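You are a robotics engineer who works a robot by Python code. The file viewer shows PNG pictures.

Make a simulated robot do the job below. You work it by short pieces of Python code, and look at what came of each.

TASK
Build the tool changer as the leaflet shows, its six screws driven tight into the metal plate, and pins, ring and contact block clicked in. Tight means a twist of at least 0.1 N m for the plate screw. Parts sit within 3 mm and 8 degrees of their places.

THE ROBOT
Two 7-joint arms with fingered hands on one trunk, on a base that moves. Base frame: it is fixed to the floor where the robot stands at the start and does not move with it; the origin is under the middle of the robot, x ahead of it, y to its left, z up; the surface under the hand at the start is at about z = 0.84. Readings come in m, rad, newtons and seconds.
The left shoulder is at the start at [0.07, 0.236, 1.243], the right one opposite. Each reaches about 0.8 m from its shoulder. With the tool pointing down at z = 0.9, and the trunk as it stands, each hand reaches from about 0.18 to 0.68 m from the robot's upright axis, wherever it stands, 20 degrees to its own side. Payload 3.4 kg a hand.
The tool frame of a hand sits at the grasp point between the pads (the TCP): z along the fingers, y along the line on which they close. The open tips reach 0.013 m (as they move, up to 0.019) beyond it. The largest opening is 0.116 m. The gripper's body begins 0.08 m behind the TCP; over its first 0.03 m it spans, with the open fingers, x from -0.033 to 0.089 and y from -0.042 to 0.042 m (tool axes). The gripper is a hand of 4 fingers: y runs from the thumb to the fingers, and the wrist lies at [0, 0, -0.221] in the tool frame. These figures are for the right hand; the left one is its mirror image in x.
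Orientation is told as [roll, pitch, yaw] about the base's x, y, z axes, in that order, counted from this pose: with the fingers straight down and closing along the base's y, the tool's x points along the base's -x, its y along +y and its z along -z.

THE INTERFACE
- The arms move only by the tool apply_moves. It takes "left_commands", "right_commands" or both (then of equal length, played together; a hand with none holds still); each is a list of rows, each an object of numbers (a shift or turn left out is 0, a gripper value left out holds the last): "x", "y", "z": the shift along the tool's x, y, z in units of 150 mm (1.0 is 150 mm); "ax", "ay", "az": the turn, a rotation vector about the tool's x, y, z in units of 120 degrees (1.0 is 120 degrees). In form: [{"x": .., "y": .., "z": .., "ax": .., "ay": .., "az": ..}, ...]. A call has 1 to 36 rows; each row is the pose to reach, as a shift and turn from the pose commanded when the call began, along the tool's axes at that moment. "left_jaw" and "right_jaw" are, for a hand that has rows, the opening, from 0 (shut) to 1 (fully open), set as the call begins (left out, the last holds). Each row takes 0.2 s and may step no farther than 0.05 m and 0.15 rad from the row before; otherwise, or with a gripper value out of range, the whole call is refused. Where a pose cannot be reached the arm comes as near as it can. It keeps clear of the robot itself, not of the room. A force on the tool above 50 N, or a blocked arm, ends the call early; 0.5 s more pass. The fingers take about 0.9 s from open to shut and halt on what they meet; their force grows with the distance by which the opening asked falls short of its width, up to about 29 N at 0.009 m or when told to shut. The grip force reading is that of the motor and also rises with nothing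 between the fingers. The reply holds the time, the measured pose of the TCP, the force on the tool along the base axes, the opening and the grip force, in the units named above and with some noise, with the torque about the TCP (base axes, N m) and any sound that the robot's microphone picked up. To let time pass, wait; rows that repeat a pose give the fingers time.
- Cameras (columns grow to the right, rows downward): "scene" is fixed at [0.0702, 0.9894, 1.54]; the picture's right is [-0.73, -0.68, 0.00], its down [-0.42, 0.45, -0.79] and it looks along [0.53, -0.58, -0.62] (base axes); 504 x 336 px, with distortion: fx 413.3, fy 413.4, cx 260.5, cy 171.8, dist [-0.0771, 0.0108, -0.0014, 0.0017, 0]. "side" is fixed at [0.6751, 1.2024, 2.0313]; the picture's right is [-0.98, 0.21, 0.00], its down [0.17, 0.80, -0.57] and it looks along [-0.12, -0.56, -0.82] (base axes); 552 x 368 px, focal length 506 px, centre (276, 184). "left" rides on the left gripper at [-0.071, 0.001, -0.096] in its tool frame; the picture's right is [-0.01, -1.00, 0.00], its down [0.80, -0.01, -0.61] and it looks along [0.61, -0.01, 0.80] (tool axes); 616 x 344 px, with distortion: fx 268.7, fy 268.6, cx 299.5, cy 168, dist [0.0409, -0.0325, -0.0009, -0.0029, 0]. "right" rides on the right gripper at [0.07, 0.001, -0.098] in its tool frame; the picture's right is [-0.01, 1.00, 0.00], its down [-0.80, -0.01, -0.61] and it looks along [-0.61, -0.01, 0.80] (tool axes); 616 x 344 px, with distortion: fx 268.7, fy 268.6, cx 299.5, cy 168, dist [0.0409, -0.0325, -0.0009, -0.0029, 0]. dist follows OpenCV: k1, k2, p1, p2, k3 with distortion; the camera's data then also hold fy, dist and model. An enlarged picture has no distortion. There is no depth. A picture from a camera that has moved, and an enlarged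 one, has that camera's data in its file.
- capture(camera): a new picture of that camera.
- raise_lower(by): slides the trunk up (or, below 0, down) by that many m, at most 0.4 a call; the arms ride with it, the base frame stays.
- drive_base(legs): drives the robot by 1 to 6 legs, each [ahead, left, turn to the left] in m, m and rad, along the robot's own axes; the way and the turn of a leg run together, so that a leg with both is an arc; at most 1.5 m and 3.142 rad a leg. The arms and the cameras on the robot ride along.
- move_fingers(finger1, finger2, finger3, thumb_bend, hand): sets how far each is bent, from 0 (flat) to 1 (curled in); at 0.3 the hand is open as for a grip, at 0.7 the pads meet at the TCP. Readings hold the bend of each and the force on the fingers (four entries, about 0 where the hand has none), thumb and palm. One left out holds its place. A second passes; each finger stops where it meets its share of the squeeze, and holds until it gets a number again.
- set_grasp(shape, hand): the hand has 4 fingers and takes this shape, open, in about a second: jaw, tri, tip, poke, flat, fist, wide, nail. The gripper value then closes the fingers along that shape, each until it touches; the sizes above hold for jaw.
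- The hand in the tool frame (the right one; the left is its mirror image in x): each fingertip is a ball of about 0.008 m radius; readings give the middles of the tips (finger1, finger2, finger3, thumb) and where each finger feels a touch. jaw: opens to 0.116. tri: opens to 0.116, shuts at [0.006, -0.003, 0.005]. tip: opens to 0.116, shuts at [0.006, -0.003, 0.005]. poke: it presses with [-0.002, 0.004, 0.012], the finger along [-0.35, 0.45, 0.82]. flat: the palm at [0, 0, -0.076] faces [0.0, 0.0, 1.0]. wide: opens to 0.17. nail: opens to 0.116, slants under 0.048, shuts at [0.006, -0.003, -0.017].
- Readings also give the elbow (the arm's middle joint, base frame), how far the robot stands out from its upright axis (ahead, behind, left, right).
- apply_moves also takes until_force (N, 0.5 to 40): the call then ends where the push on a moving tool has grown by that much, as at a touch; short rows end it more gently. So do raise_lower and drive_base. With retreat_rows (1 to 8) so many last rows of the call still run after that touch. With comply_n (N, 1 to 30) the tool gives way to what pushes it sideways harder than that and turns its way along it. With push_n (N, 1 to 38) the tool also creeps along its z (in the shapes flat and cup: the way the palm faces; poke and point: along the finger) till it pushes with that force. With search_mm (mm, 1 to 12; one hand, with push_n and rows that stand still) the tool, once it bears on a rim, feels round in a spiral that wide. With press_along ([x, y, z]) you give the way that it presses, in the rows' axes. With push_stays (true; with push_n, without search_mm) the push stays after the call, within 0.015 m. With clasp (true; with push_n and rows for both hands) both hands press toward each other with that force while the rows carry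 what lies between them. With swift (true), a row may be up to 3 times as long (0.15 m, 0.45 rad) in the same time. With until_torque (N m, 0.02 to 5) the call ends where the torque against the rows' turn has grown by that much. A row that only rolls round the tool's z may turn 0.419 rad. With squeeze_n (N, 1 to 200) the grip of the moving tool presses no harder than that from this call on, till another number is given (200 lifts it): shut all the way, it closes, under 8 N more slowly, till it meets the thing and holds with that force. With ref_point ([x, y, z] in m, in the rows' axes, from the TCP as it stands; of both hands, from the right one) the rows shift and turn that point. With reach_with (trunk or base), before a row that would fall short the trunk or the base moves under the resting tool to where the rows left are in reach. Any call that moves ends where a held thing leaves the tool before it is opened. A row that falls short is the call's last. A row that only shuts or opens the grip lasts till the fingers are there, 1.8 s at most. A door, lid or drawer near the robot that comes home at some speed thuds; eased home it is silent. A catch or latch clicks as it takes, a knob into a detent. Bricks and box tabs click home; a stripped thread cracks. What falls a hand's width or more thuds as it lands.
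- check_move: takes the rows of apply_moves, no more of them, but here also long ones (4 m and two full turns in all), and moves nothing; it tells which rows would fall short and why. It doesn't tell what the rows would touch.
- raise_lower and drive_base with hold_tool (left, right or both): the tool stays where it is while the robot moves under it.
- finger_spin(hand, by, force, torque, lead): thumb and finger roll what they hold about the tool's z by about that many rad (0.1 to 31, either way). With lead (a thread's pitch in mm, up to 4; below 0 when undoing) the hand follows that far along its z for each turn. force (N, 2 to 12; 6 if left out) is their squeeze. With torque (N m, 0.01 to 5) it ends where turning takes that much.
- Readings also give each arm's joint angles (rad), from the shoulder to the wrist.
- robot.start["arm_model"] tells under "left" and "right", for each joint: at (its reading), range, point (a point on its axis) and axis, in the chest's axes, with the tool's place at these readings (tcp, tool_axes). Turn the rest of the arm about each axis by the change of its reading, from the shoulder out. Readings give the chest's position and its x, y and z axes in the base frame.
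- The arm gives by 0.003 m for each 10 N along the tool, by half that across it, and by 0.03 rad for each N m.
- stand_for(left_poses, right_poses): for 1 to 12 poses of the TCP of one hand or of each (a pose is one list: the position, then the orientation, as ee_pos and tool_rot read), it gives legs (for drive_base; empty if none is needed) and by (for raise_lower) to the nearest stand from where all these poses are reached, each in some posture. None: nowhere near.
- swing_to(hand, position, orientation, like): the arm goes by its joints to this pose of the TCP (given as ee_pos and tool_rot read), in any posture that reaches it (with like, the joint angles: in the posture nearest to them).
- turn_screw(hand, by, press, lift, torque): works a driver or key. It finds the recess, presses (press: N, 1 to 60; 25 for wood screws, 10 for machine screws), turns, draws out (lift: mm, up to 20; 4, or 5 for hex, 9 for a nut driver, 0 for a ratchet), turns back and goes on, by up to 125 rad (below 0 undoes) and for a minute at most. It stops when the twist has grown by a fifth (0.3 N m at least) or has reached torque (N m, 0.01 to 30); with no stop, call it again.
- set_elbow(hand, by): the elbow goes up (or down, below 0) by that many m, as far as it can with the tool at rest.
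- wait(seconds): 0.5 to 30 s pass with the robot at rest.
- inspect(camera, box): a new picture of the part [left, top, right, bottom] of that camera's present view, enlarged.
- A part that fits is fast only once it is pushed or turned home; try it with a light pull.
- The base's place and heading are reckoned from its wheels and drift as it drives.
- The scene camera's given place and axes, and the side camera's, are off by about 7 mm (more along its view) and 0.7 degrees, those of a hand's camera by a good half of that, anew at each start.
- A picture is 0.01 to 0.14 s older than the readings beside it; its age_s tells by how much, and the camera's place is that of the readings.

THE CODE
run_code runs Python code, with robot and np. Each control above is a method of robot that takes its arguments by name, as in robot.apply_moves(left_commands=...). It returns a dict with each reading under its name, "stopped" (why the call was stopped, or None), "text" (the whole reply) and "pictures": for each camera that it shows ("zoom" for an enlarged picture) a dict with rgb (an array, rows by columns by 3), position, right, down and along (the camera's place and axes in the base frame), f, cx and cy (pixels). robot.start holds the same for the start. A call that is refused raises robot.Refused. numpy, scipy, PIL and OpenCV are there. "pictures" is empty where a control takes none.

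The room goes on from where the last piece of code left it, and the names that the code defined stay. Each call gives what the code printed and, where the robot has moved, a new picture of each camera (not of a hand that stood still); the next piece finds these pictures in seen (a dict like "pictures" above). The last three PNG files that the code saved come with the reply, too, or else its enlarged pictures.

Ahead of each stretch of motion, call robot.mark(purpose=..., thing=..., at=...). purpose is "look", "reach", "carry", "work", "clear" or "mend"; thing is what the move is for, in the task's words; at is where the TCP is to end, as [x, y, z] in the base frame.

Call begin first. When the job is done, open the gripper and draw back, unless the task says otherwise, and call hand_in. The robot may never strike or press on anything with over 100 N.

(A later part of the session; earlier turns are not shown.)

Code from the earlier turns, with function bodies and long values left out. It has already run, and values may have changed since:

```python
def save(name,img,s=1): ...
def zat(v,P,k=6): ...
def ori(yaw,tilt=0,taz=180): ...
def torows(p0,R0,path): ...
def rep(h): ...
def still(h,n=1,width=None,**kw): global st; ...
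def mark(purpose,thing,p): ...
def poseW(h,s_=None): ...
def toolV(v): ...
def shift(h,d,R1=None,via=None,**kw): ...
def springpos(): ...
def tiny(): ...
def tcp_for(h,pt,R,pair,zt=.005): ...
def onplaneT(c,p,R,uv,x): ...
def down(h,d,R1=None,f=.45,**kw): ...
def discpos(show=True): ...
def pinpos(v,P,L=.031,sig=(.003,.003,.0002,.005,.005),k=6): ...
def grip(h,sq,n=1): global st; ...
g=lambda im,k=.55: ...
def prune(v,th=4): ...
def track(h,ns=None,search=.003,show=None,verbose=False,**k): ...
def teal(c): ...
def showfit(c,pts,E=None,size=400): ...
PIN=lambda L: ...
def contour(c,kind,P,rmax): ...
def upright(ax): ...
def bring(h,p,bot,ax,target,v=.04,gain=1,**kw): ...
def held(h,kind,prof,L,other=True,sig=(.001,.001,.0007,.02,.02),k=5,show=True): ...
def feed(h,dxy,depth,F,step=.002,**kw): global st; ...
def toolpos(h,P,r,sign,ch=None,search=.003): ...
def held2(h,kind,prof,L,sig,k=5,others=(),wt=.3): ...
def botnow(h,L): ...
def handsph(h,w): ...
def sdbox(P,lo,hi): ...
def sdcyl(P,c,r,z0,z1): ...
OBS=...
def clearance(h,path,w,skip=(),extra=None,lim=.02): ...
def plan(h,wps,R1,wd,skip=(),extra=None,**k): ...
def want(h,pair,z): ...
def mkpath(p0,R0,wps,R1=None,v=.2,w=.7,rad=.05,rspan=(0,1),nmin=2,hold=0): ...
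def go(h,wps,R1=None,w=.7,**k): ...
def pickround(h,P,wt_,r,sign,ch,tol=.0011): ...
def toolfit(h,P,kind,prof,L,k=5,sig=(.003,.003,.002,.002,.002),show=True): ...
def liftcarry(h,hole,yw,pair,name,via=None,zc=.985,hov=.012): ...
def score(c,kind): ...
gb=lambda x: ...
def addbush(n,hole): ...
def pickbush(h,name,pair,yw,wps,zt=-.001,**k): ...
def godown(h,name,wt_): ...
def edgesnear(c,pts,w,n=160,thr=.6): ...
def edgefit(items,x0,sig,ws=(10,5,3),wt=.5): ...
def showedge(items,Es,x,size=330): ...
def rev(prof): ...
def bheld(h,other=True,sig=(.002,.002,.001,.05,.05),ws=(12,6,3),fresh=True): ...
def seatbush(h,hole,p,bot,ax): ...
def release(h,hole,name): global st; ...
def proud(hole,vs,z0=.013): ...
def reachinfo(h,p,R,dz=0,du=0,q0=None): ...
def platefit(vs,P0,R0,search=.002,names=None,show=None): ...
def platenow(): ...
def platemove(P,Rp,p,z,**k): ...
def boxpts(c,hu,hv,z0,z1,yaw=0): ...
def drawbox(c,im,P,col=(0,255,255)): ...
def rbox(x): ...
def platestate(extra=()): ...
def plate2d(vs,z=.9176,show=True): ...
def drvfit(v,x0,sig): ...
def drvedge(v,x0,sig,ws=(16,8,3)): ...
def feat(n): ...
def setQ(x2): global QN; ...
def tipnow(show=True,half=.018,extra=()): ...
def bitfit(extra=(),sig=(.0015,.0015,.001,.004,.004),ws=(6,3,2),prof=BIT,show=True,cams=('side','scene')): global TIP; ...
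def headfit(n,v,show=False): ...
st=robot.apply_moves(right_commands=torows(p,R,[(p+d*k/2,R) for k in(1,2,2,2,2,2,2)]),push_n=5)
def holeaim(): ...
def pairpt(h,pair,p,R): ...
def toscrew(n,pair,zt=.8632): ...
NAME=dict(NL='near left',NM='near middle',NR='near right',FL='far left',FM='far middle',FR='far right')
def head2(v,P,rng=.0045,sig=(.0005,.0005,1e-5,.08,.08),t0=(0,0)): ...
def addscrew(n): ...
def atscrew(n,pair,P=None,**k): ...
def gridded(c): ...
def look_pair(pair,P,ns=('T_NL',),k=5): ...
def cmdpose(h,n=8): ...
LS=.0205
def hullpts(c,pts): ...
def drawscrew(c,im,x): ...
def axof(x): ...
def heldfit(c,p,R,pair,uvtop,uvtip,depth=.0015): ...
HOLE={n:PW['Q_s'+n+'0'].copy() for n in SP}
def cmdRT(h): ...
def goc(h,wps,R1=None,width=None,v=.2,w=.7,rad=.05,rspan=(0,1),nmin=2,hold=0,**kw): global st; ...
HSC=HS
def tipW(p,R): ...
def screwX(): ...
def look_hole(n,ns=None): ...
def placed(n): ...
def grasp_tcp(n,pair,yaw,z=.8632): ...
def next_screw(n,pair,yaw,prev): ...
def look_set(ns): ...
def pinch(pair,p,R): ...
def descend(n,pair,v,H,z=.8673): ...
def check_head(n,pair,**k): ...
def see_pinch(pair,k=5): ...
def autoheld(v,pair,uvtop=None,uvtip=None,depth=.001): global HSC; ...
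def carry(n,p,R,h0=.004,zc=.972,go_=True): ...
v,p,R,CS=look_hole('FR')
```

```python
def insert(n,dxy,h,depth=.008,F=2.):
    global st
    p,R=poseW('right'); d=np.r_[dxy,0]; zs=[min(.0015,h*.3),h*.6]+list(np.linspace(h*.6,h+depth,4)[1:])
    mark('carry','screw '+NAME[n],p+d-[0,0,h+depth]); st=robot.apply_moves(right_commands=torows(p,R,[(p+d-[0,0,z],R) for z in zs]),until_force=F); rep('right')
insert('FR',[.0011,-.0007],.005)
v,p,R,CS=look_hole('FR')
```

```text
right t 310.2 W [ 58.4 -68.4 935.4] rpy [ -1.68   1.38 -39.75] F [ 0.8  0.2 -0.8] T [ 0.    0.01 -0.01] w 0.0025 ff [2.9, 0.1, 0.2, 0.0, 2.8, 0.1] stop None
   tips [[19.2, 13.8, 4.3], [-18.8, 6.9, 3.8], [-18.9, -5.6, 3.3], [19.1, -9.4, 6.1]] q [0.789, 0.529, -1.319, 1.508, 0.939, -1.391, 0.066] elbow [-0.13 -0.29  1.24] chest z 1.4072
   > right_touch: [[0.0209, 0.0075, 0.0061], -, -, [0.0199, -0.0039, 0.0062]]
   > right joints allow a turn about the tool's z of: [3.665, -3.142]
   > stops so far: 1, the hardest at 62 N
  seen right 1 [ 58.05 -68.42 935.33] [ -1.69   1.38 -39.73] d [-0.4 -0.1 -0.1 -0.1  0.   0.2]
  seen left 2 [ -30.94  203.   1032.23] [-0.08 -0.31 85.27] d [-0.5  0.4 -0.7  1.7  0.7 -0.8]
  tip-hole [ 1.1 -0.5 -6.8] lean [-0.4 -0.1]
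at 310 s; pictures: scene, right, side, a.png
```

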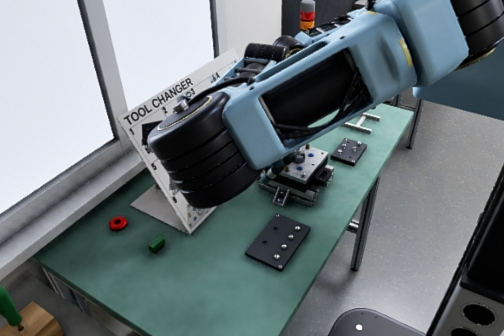

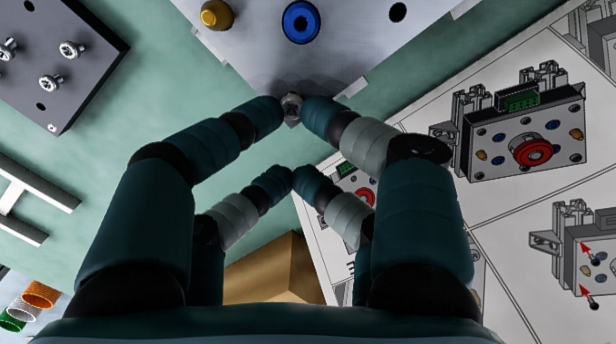

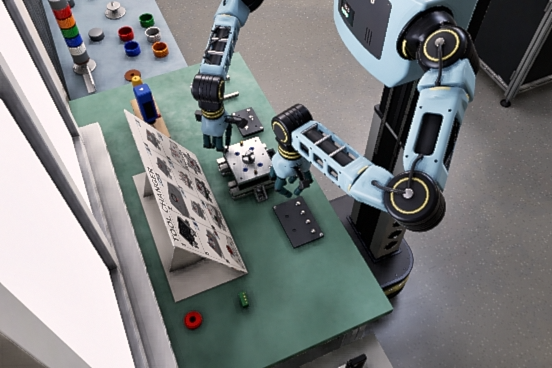

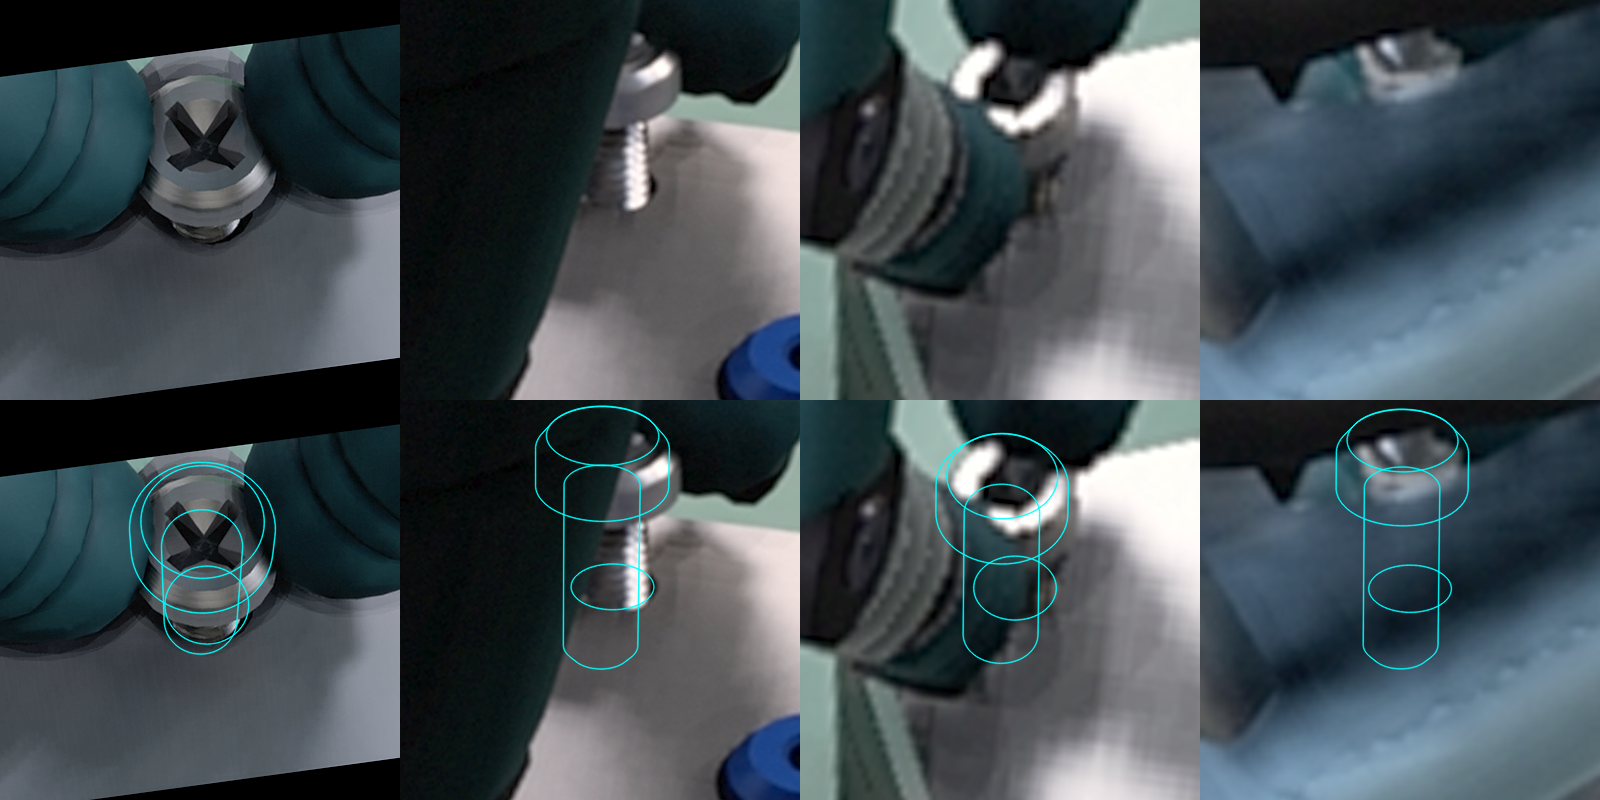

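```python
def release_to(prev,n,pair,yaw,rise=.035):
    placed(prev); p,R=poseW('right'); tg=grasp_tcp(n,pair,yaw)+[0,0,.018]; R1=ori(yaw)
    up=p+[0,0,rise]; mid=np.r_[tg[:2]+(p-tg)[:2]*.2,up[2]-.01]; wps=[up,mid,tg]
    p0,R0=poseW('right'); cl=clearance('right',[(p0,R0)]+mkpath(p0,R0,wps,R1,rad=.03,rspan=(.1,.8)),.02,('fixture','stray','plate'),lim=.01)
    assert all(x[0]>2 for x in cl.values()),cl
    mark('clear','screw '+NAME[prev],up); still('right',1,width=.020)
    mark('reach','screw '+NAME[n],tg); goc('right',wps,R1,rad=.03,rspan=(.1,.8))
    look_set([prev]); v,x,e=check_head(n,pair); return v,x
v,x=release_to('FR','FM','cam',-40)
```

```text
clearance {'pFR': (2.8, 0.0, 4)}
right t 311.3 W [ 58.2 -68.  935.2] rpy [ -1.66   1.38 -39.74] F [-0.4 -0.2  0.1] T [ 0.02 -0.   -0.01] w 0.0195 ff [0.1, 0.1, 0.0, 0.0, 0.1, 0.1] stop None
   tips [[19.5, 18.8, 5.1], [-18.9, 16.7, 3.9], [-19.1, -17.7, 3.5], [18.7, -17.9, 4.6]] q [0.789, 0.527, -1.319, 1.508, 0.939, -1.391, 0.066] elbow [-0.13 -0.29  1.24] chest z 1.4072
   > left_mean force: [0.25, -0.19, -0.03]
   > right_mean force: [-0.1, -0.09, -0.12]
   > right joints allow a turn about the tool's z of: [3.665, -3.142]
   > stops so far: 1, the hardest at 62 N
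right t 313.6 W [ -39.1 -201.3  885. ] rpy [ -0.06  -0.09 -40.03] F [-1.   0.3 -0.4] T [ 0.03 -0.02  0.01] w 0.0198 ff [0.1, 0.0, 0.0, 0.0, 0.0, 0.0] stop None
   tips [[18.2, 18.3, 4.7], [-19.0, 18.2, 4.3], [-19.7, -18.2, 3.6], [18.7, -17.9, 4.6]] q [0.552, 1.012, -1.358, 1.82, 0.845, -1.089, 0.051] elbow [-0.21 -0.39  1.27] chest z 1.4067
   > right joints allow a turn about the tool's z of: [4.014, -3.491]
   > stops so far: 1, the hardest at 62 N
   aim [ -38.8 -201.9  885.7]
  seen left 2 [ -31.16  202.33 1032.17] [-0.04 -0.33 85.31] d [ 0.1 -0.3  0.5 -1.4 -0.3  0.1]
  seen right 1 [ -39.35 -201.57  885.08] [ -0.07  -0.09 -40.04] d [-0.2 -0.4  0.1 -0.1  0.1 -0.1]
  head [ -53.52 -190.38  862.6 ] lean [-2.2 -1.6] [110, 71]
  head-pinch W [  0.5  -1.2 -17.8] tool [-1.1 -0.5 17.8]
at 314 s; pictures: scene, right, side, b.png, a.png
```

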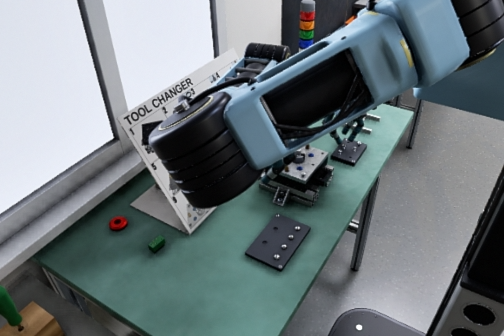

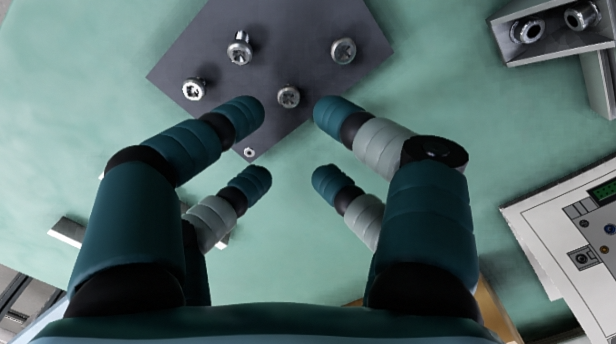

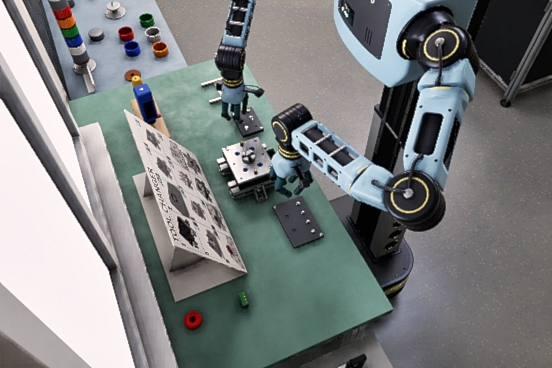

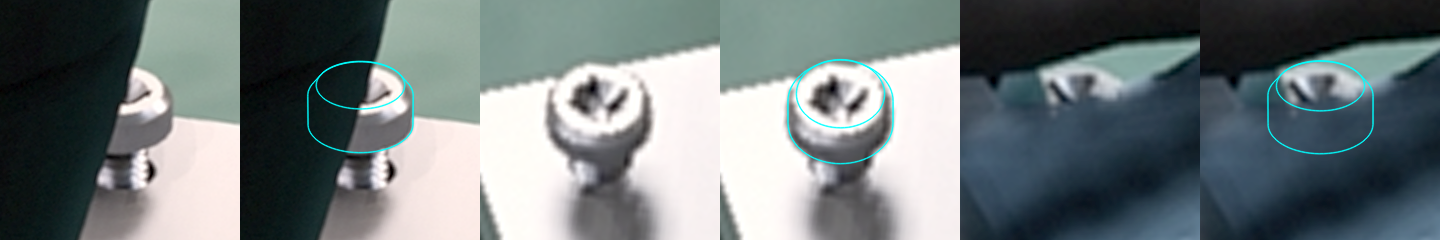

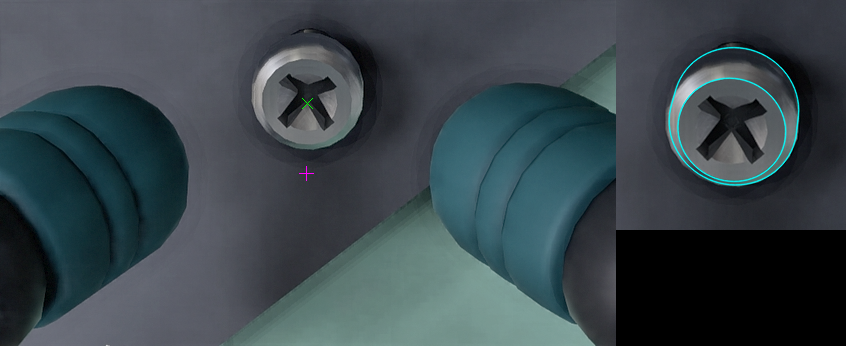

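```python
def take(n,pair,v,x,bias=-.0004,tol=.0007,z=.8673,**k):
    p,R=toolV(v); descend(n,pair,v,x[:3]-R[:,0]*bias,z); v,x,e=check_head(n,pair,**k)
    if abs(e[0]-bias)>tol or abs(e[1])>.002 or e[2]>.0015: print('NOT CENTRED'); return v,x,e
    grip('right',3); see_pinch(pair); return v,x,e
v,x,e=take('FM','cam',v,x)
```

```text
shift [  0.2  -0.9 -17.8]
right t 314.8 W [ -37.9 -202.1  867.8] rpy [ -0.18  -0.08 -40.11] F [-0.2 -0.3  1.4] T [-0.    0.03  0.02] w 0.0199 ff [0.1, 0.0, 0.0, 0.1, 1.5, 0.0] stop None
   tips [[18.2, 18.3, 4.7], [-19.0, 18.2, 4.3], [-19.7, -18.2, 3.6], [18.7, -17.9, 4.6]] q [0.536, 0.977, -1.365, 1.752, 0.833, -1.052, 0.033] elbow [-0.21 -0.39  1.25] chest z 1.4067
   > right_touch: [-, -, -, [0.0192, -0.0197, 0.014]]
   > right joints allow a turn about the tool's z of: [4.014, -3.491]
   > stops so far: 1, the hardest at 62 N
  seen right 0 [ -37.89 -202.1   867.79] [ -0.18  -0.08 -40.11] d [0. 0. 0. 0. 0. 0.]
  head [ -53.03 -189.17  862.6 ] lean [-2.8 -1.4] [109, 61]
  head-pinch W [-0.5  0.6 -0.5] tool [0.7 0.1 0.5]
NOT CENTRED
at 315 s; pictures: scene, right, side, a.png
```

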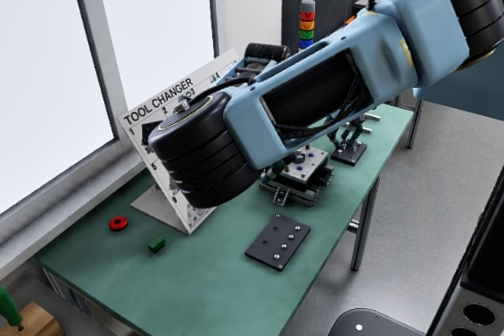

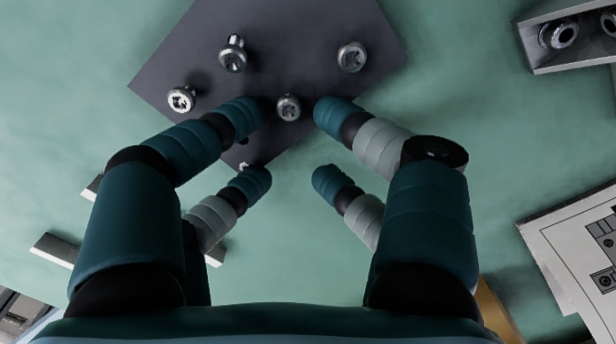

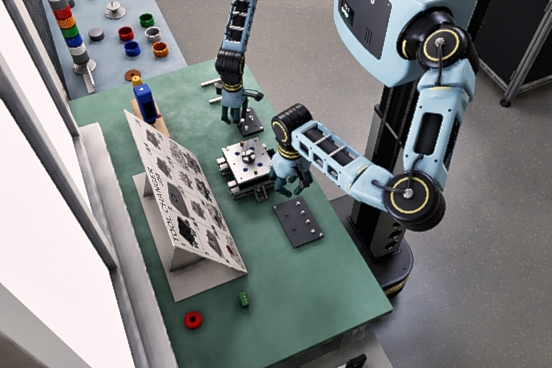

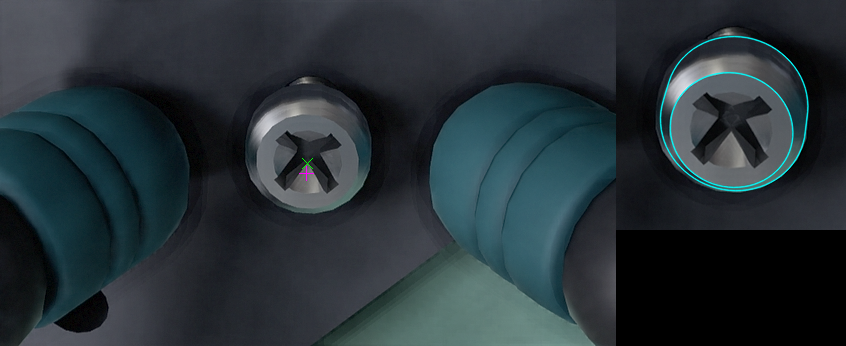

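```python
def nudge_take(n,pair,v,e,bias=-.0004,tol=.0007,dz=.0002,**k):
    p,R=toolV(v); d=R@np.array([e[0]-bias,e[1]*.7,0]); d[2]=dz; mark('reach','screw '+NAME[n],p+d); shift('right',d,None,v=.02,nmin=2)
    v,x,e=check_head(n,pair,**k)
    if abs(e[0]-bias)>tol or abs(e[1])>.002: print('NOT CENTRED'); return v,x,e
    grip('right',3); see_pinch(pair); return v,x,e
v,x,e=nudge_take('FM','cam',v,e)
```

```text
right t 315.5 W [ -38.  -202.1  869.2] rpy [ -0.27  -0.14 -40.03] F [-0.2  0.3 -0.1] T [-0.02  0.01  0.01] w 0.0199 ff [0.0, 0.0, 0.0, 0.1, 0.0, 0.1] stop None
   tips [[18.2, 18.3, 4.7], [-19.0, 18.2, 4.3], [-19.7, -18.2, 3.6], [18.7, -17.9, 4.6]] q [0.534, 0.977, -1.367, 1.758, 0.829, -1.054, 0.038] elbow [-0.21 -0.39  1.25] chest z 1.4066
   > right joints allow a turn about the tool's z of: [4.014, -3.491]
   > stops so far: 1, the hardest at 62 N
  seen right 0 [ -38.01 -202.06  869.17] [ -0.27  -0.14 -40.03] d [0. 0. 0. 0. 0. 0.]
  head [ -51.67 -190.83  862.6 ] lean [-3.8  0.8] [91, 36]
  head-pinch W [ 1.1 -1.1 -1.9] tool [-1.5 -0.2  1.9]
NOT CENTRED
at 315 s; pictures: scene, side, a.png
```

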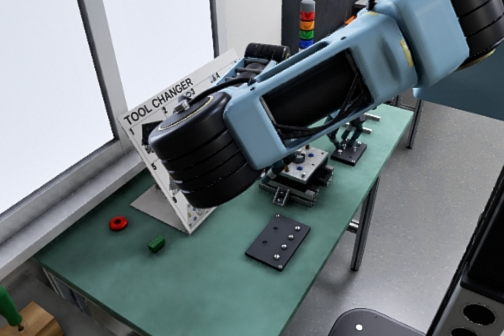

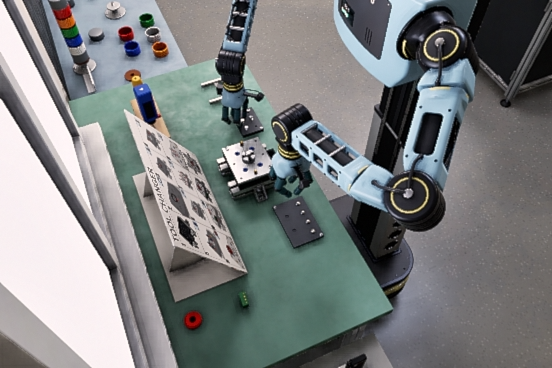

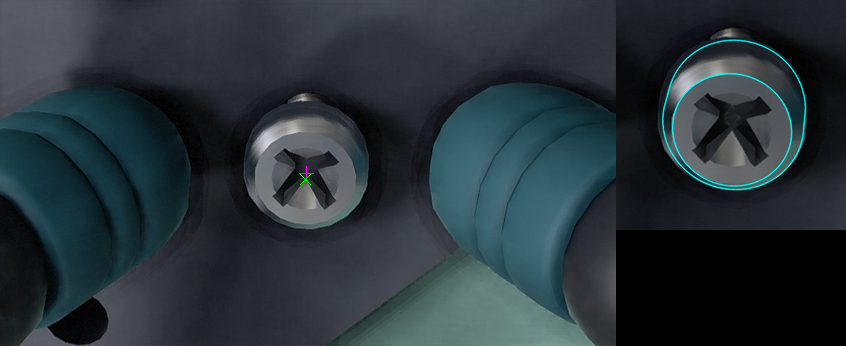

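```python
grip('right',3)
T=np.array(st['right_fingertips']); gap=T[0,1]-T[3,1]; print('gap',gap)
v,p,R,c=see_pinch('cam')
if .021<gap<.026:
    mark('carry','screw far middle',p+[0,0,.02]); shift('right',[0,0,.02],None,v=.04,nmin=4); OBS.pop('sFM',None); v,p,R,c=see_pinch('cam',6)
```

```text
right t 316.7 W [ -38.  -202.1  869.4] rpy [ -0.25  -0.14 -40.03] F [-0.3 -0.5 -0.5] T [-0.01 -0.02 -0.02] w 0.0032 ff [0.4, 0.1, 0.0, 0.1, 0.5, 0.0] stop None
   tips [[19.4, 13.7, 4.7], [-18.4, 7.8, 5.3], [-18.9, -7.6, 5.0], [18.7, -11.4, 5.5]] q [0.534, 0.977, -1.365, 1.758, 0.829, -1.054, 0.038] elbow [-0.21 -0.39  1.25] chest z 1.4066
   > left_mean force: [0.22, -0.07, -0.06]
   > right_mean force: [-0.17, -0.15, 0.54]
   > right_touch: [[0.0186, 0.0067, 0.0051], -, -, [0.0186, -0.0038, 0.0058]]
   > right joints allow a turn about the tool's z of: [4.014, -3.491]
   > stops so far: 1, the hardest at 62 N
gap 0.0251
right t 318.2 W [ -39.7 -202.   889.3] rpy [ -0.07  -0.11 -40.08] F [0.5 0.3 0.4] T [ 0.   -0.03 -0.01] w 0.0028 ff [3.5, 0.0, 0.0, 0.0, 3.3, 0.0] stop None
   tips [[18.5, 13.2, 4.4], [-19.4, 7.0, 3.9], [-19.0, -5.7, 3.6], [18.9, -10.3, 3.8]] q [0.548, 1.023, -1.349, 1.836, 0.846, -1.096, 0.049] elbow [-0.22 -0.39  1.27] chest z 1.4067
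   > right_touch: [[0.0189, 0.0062, 0.0049], -, -, [0.0184, -0.0048, 0.0054]]
   > right joints allow a turn about the tool's z of: [4.014, -3.491]
   > stops so far: 1, the hardest at 62 N
at 318 s; pictures: scene, right, side, a.png
```

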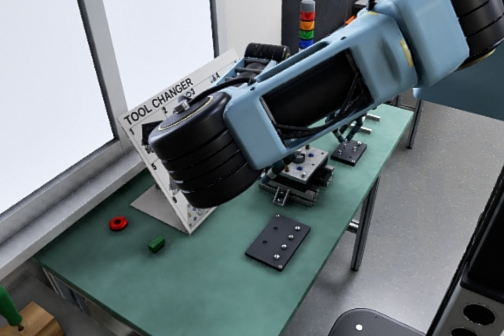

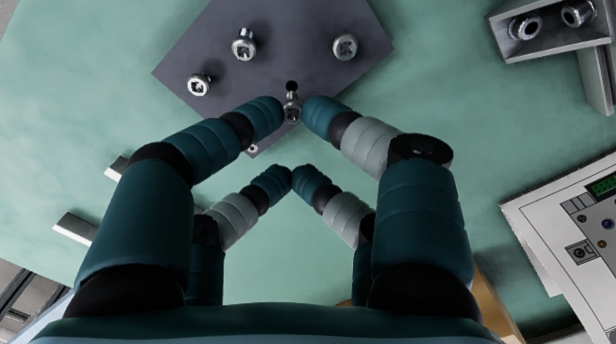

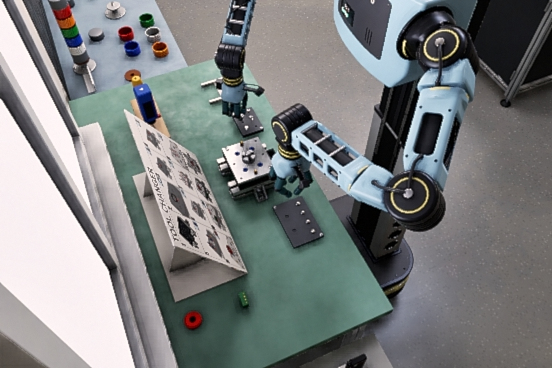

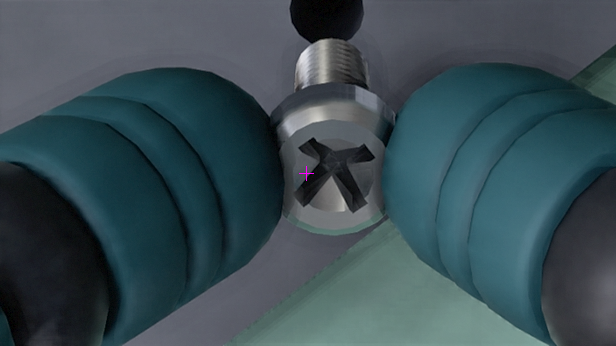

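```python
def carry(n,p,R,h0=.004,zc=.972,lim=3):
    R1=upright(R@HSC['ax'])@R; tg=HOLE[n]+[0,0,h0]-R1@(HSC['top']-HSC['ax']*LS); d=(tg-p)[:2]; e=d/np.linalg.norm(d)
    wps=[np.r_[p[:2]+e*.02,zc],np.r_[tg[:2]-e*.010,zc],tg]
    cl=clearance('right',[(p,R)]+mkpath(p,R,wps,R1,rad=.03,rspan=(.05,.8)),.008,('fixture','stray','plate'),screwX()); assert all(x[0]>lim for x in cl.values())
    mark('carry','screw '+NAME[n],tg); goc('right',wps,R1,rad=.03,rspan=(.05,.8),v=.16)
p,R=autoheld(v,'cam',[333,175],[331,70]); carry('FM',p,R,zc=.974)
v,p,R,CS=look_hole('FM')
```

```text
top [19.4  2.   3.4] tip [18.8  1.4 23.9] lean 2.3
  clearance {'rod': (17.3, 1.0, -6), 'bFR': (17.1, 1.0, 4), 'boss': (9.4, 1.0, 4), 'sNM': (18.6, 0.0, 4), 'pFR': (15.3, 1.0, -1)}
right t 321.4 W [ 58.3 -14.4 945.2] rpy [  1.25   1.86 -40.07] F [-0.2  0.2 -0.1] T [ 0.04  0.02 -0.03] w 0.003 ff [3.8, 0.0, 0.0, 0.0, 3.7, 0.1] stop None
   tips [[19.8, 12.1, 3.8], [-19.4, 7.0, 3.9], [-19.0, -5.7, 3.6], [18.6, -9.6, 5.2]] q [0.796, 0.417, -1.319, 1.489, 0.908, -1.393, 0.143] elbow [-0.12 -0.26  1.23] chest z 1.4079
   > right_touch: [[0.0173, 0.0068, 0.0049], -, -, [0.0186, -0.0043, 0.0052]]
   > right joints allow a turn about the tool's z of: [3.491, -3.316]
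   > stops so far: 1, the hardest at 62 N
   aim [ 56.8 -14.4 945. ]
  seen right 3 [ 58.86 -13.39 944.43] [  1.29   1.84 -40.11] d [ 0.3  1.1 -0.7  0.6 -0.5 -0.7]
  seen left 2 [ -31.55  202.53 1031.81] [-0.11 -0.32 85.4 ] d [ 0.   0.3 -0.3  0.6  0.  -0.1]
  tip-hole [1.9 1.  3.6] lean [0.4 0. ]
at 321 s; pictures: scene, right, side, b.png, a.png
```

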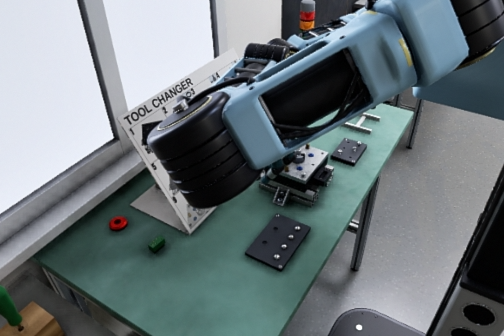

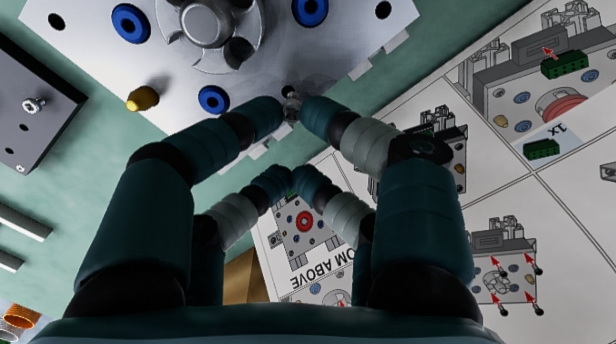

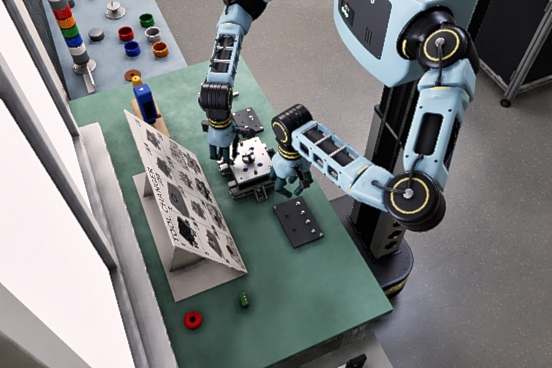

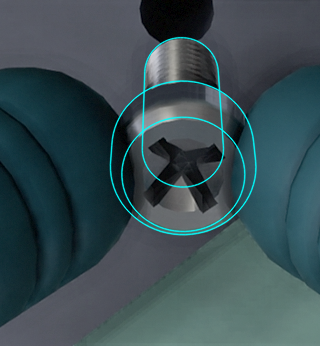

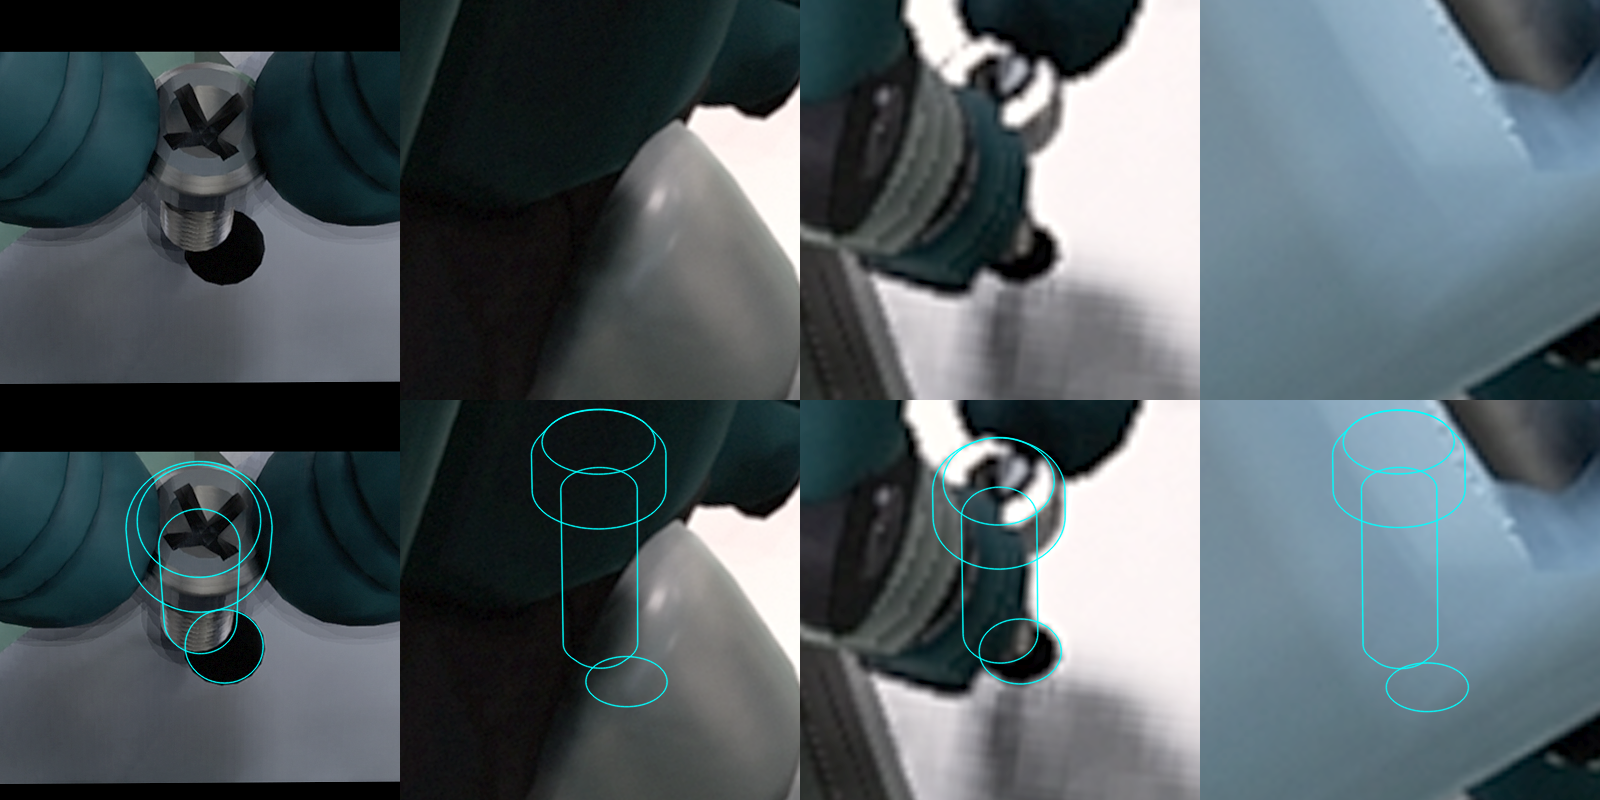

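```python
HSC['top']=HSC['top']+R.T@np.array([.0004,.0001,0])
d=HOLE['FM']+[0,0,.0015]-tipW(p,R); print(d); mark('carry','screw far middle',p+d)
shift('right',d,None,v=.02,nmin=2)
v,p,R,CS=look_hole('FM')
```

```text
[-0.0023 -0.0011 -0.0021]
right t 322.1 W [ 56.4 -15.2 942.6] rpy [  1.27   1.96 -40.07] F [ 0.1  0.4 -0.6] T [-0.   -0.01  0.  ] w 0.003 ff [3.7, 0.1, 0.0, 0.0, 3.7, 0.1] stop None
   tips [[19.8, 12.1, 3.8], [-19.4, 7.0, 3.9], [-19.0, -5.7, 3.6], [18.6, -9.6, 5.2]] q [0.789, 0.426, -1.321, 1.499, 0.902, -1.388, 0.147] elbow [-0.12 -0.26  1.23] chest z 1.4079
   > right_touch: [[0.018, 0.0075, 0.005], -, -, [0.0187, -0.0048, 0.005]]
   > right joints allow a turn about the tool's z of: [3.491, -3.316]
   > stops so far: 1, the hardest at 62 N
  seen right 3 [ 56.12 -15.29 942.47] [  1.29   1.96 -40.12] d [-0.2 -0.2 -0.2  0.2 -0.2 -0.7]
  seen left 2 [ -31.58  202.47 1031.9 ] [-0.11 -0.32 85.38] d [ 0.   0.3 -0.3  0.6  0.  -0.2]
  tip-hole [-0.4 -0.8  1.6] lean [ 0.5 -0. ]
at 322 s; pictures: scene, side, a.png
```

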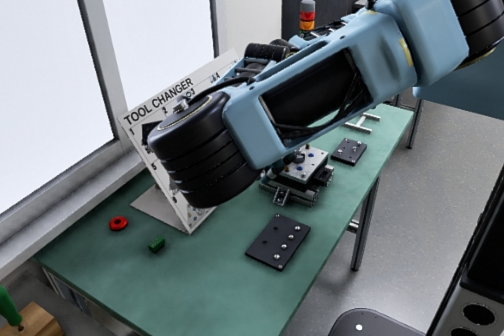

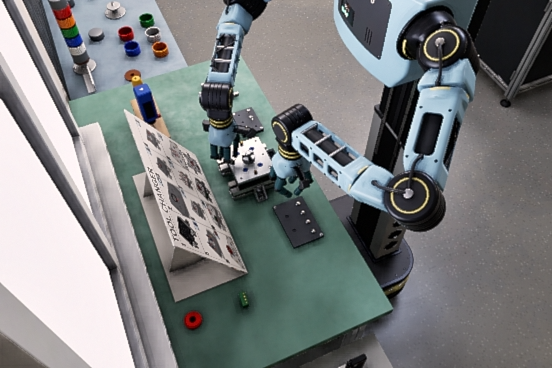

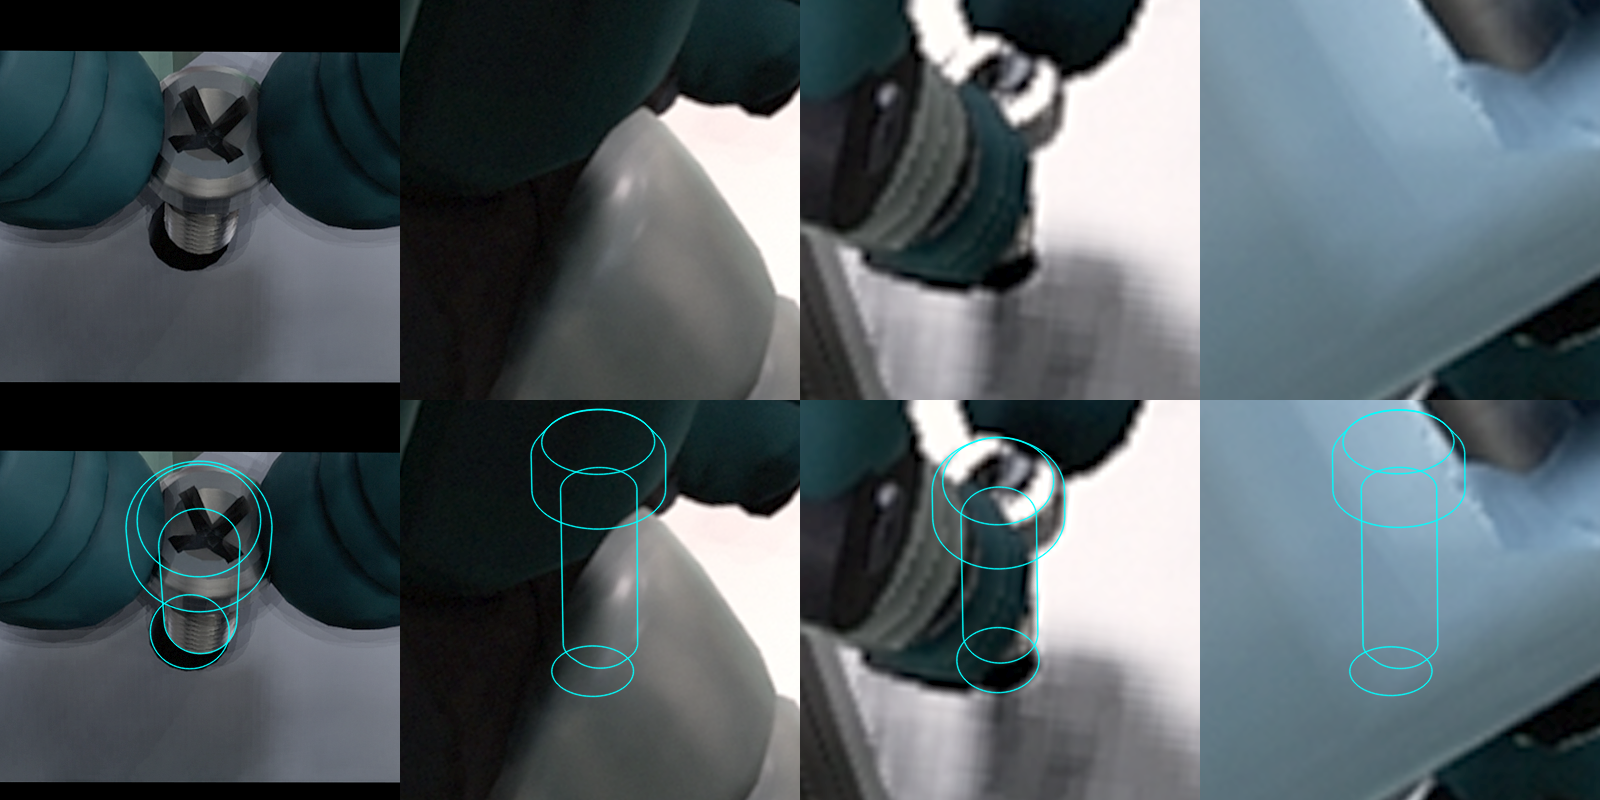

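```python
insert('FM',[.0004,.0007],.0016,depth=.0085)
v,p,R,CS=look_hole('FM')
```

```text
right t 323.7 W [ 55.9 -13.8 932.6] rpy [  1.37   1.8  -40.18] F [0.4 1.  1. ] T [ 0.01 -0.04 -0.01] w 0.003 ff [4.1, 0.0, 0.0, 0.0, 2.7, 0.0] stop None
   tips [[19.1, 12.7, 4.2], [-19.4, 7.0, 3.9], [-19.0, -5.7, 3.6], [18.6, -9.6, 5.2]] q [0.796, 0.417, -1.351, 1.471, 0.908, -1.358, 0.15] elbow [-0.12 -0.26  1.23] chest z 1.4074
   > right_touch: [[0.0187, 0.007, 0.005], -, -, [0.0188, -0.0042, 0.0046]]
   > right joints allow a turn about the tool's z of: [3.491, -3.316]
   > stops so far: 1, the hardest at 62 N
  seen right 2 [ 55.53 -13.39 932.8 ] [  1.36   1.81 -40.13] d [-0.4  0.3  0.2 -0.1  0.2  0.9]
  seen left 2 [ -31.34  202.71 1031.8 ] [-0.11 -0.31 85.39] d [ 0.   0.3 -0.3  0.7  0.  -0.2]
  tip-hole [-1.   1.1 -8.1] lean [0.4 0. ]
at 324 s; pictures: scene, right, side, a.png
```

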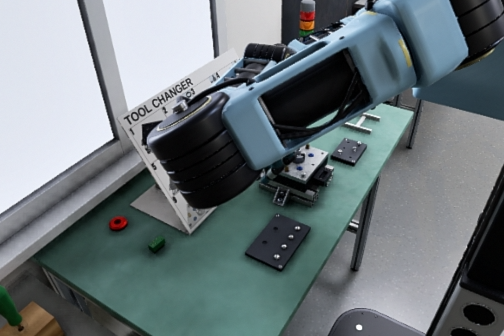

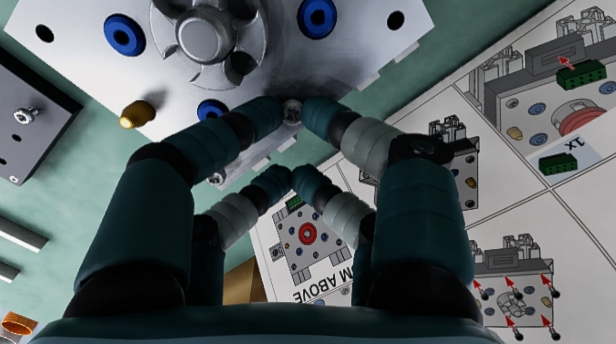

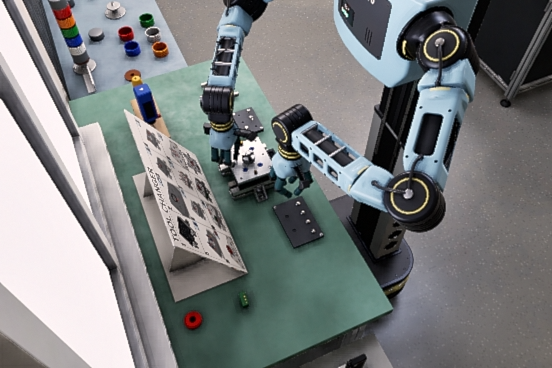

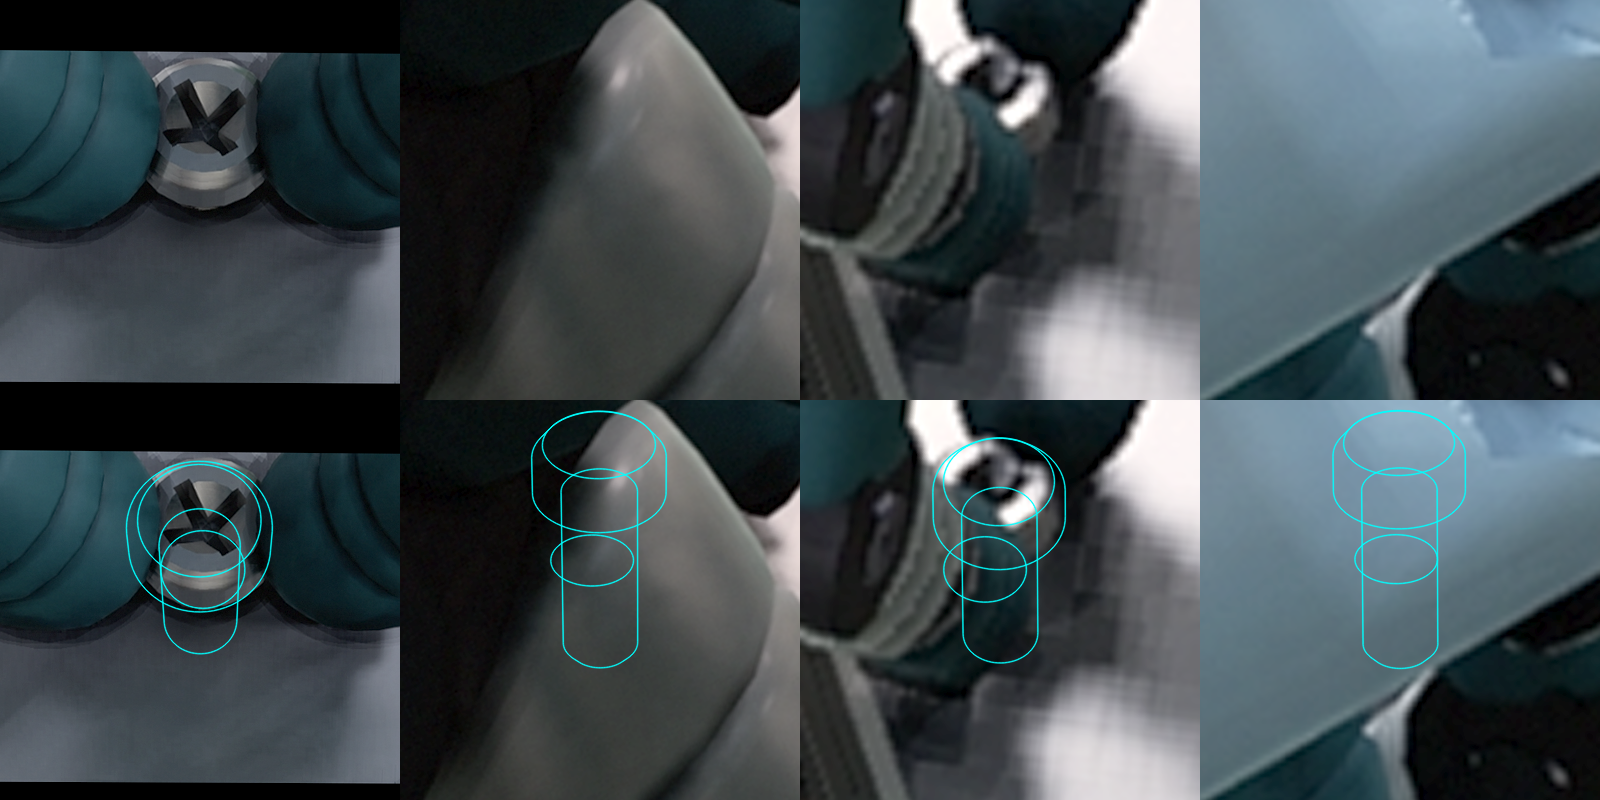

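```python
v,x=release_to('FM','FL','cam',-40)
```

```text
clearance {'bFR': (4.4, 0.0, 4), 'boss': (4.7, 0.0, -1), 'pFR': (3.1, 0.0, -6), 'pFM': (1.5, 0.0, 4)}
Traceback (most recent call last):
  File "code179", line 2, in <module>
    v,x=release_to('FM','FL','cam',-40)
        ~~~~~~~~~~^^^^^^^^^^^^^^^^^^^^^
  File "code172", line 6, in release_to
    assert all(x[0]>2 for x in cl.values()),cl
           ~~~^^^^^^^^^^^^^^^^^^^^^^^^^^^^^
AssertionError: {'bFR': (4.4, 0.0, 4), 'boss': (4.7, 0.0, -1), 'pFR': (3.1, 0.0, -6), 'pFM': (1.5, 0.0, 4)}
at 324 s; pictures: none, as the robot has not moved
```

```python
def release_to(prev,n,pair,yaw,rise=.035,w=.018,look=True,**k):
    placed(prev); p,R=poseW('right'); tg=grasp_tcp(n,pair,yaw)+[0,0,.018]; R1=ori(yaw)
    up=p+[0,0,rise]; mid=np.r_[tg[:2]+(p-tg)[:2]*.2,up[2]-.01]; wps=[up,mid,tg]
    p0,R0=poseW('right'); cl=clearance('right',[(p0,R0)]+mkpath(p0,R0,wps,R1,rad=.03,rspan=(.1,.8)),w,('fixture','stray','plate'),lim=.01)
    assert all(x[0]>2 or (k_=='p'+prev and x[1]<.05) for k_,x in cl.items()),cl
    mark('clear','screw '+NAME[prev],up); still('right',1,width=w)
    mark('reach','screw '+NAME[n],tg); goc('right',wps,R1,rad=.03,rspan=(.1,.8))
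    look_set([prev]); v,x,e=check_head(n,pair,**k); return v,x
v,x=release_to('FM','FL','cam',-40)
```

```text
clearance {'bFR': (5.2, 0.0, 4), 'boss': (4.9, 0.0, -1), 'pFR': (3.7, 0.0, -6), 'pFM': (0.5, 0.0, 4)}
right t 324.9 W [ 55.8 -13.3 932.7] rpy [  1.33   1.9  -40.03] F [ 0.5  0.4 -0.5] T [ 0.01 -0.03 -0.02] w 0.0167 ff [0.1, 0.1, 0.1, 0.0, 0.1, 0.0] stop None
   tips [[19.4, 16.7, 4.7], [-18.8, 16.6, 4.5], [-19.3, -15.3, 3.8], [19.4, -17.4, 4.8]] q [0.794, 0.417, -1.351, 1.473, 0.908, -1.358, 0.15] elbow [-0.12 -0.26  1.23] chest z 1.4074
   > left_mean force: [-0.01, 0.03, -0.32]
   > right_mean force: [0.4, 0.42, 0.11]
   > right joints allow a turn about the tool's z of: [3.491, -3.316]
   > stops so far: 1, the hardest at 62 N
right t 327.8 W [ -41.1 -169.9  884.7] rpy [ -0.05   0.27 -40.18] F [ 0.9 -0.5 -1.2] T [ 0.03  0.01 -0.01] w 0.0171 ff [0.0, 0.1, 0.1, 0.1, 0.1, 0.1] stop None
   tips [[19.4, 16.7, 4.7], [-18.8, 16.6, 4.5], [-18.9, -17.0, 3.2], [19.4, -17.4, 4.8]] q [0.583, 0.941, -1.396, 1.82, 0.822, -1.129, 0.119] elbow [-0.2  -0.38  1.26] chest z 1.4066
   > right joints allow a turn about the tool's z of: [4.014, -3.316]
   > stops so far: 1, the hardest at 62 N
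   aim [ -38.8 -169.9  885.7]
  seen left 2 [ -31.01  202.81 1032.26] [-0.05 -0.28 85.31] d [-0.7 -0.6  0.6 -1.4  0.5 -1.3]
  seen right 1 [ -40.09 -170.61  885.69] [ -0.07   0.24 -40.15] d [ 1.1 -0.4  1.  -0.5 -0.3  0.4]
  head [ -53.63 -157.13  862.6 ] lean [-2.9 -1.7] [119, 59]
  head-pinch W [  1.1   1.1 -18.4] tool [-0.3  1.6 18.4]
at 328 s; pictures: scene, right, side, b.png, a.png
```

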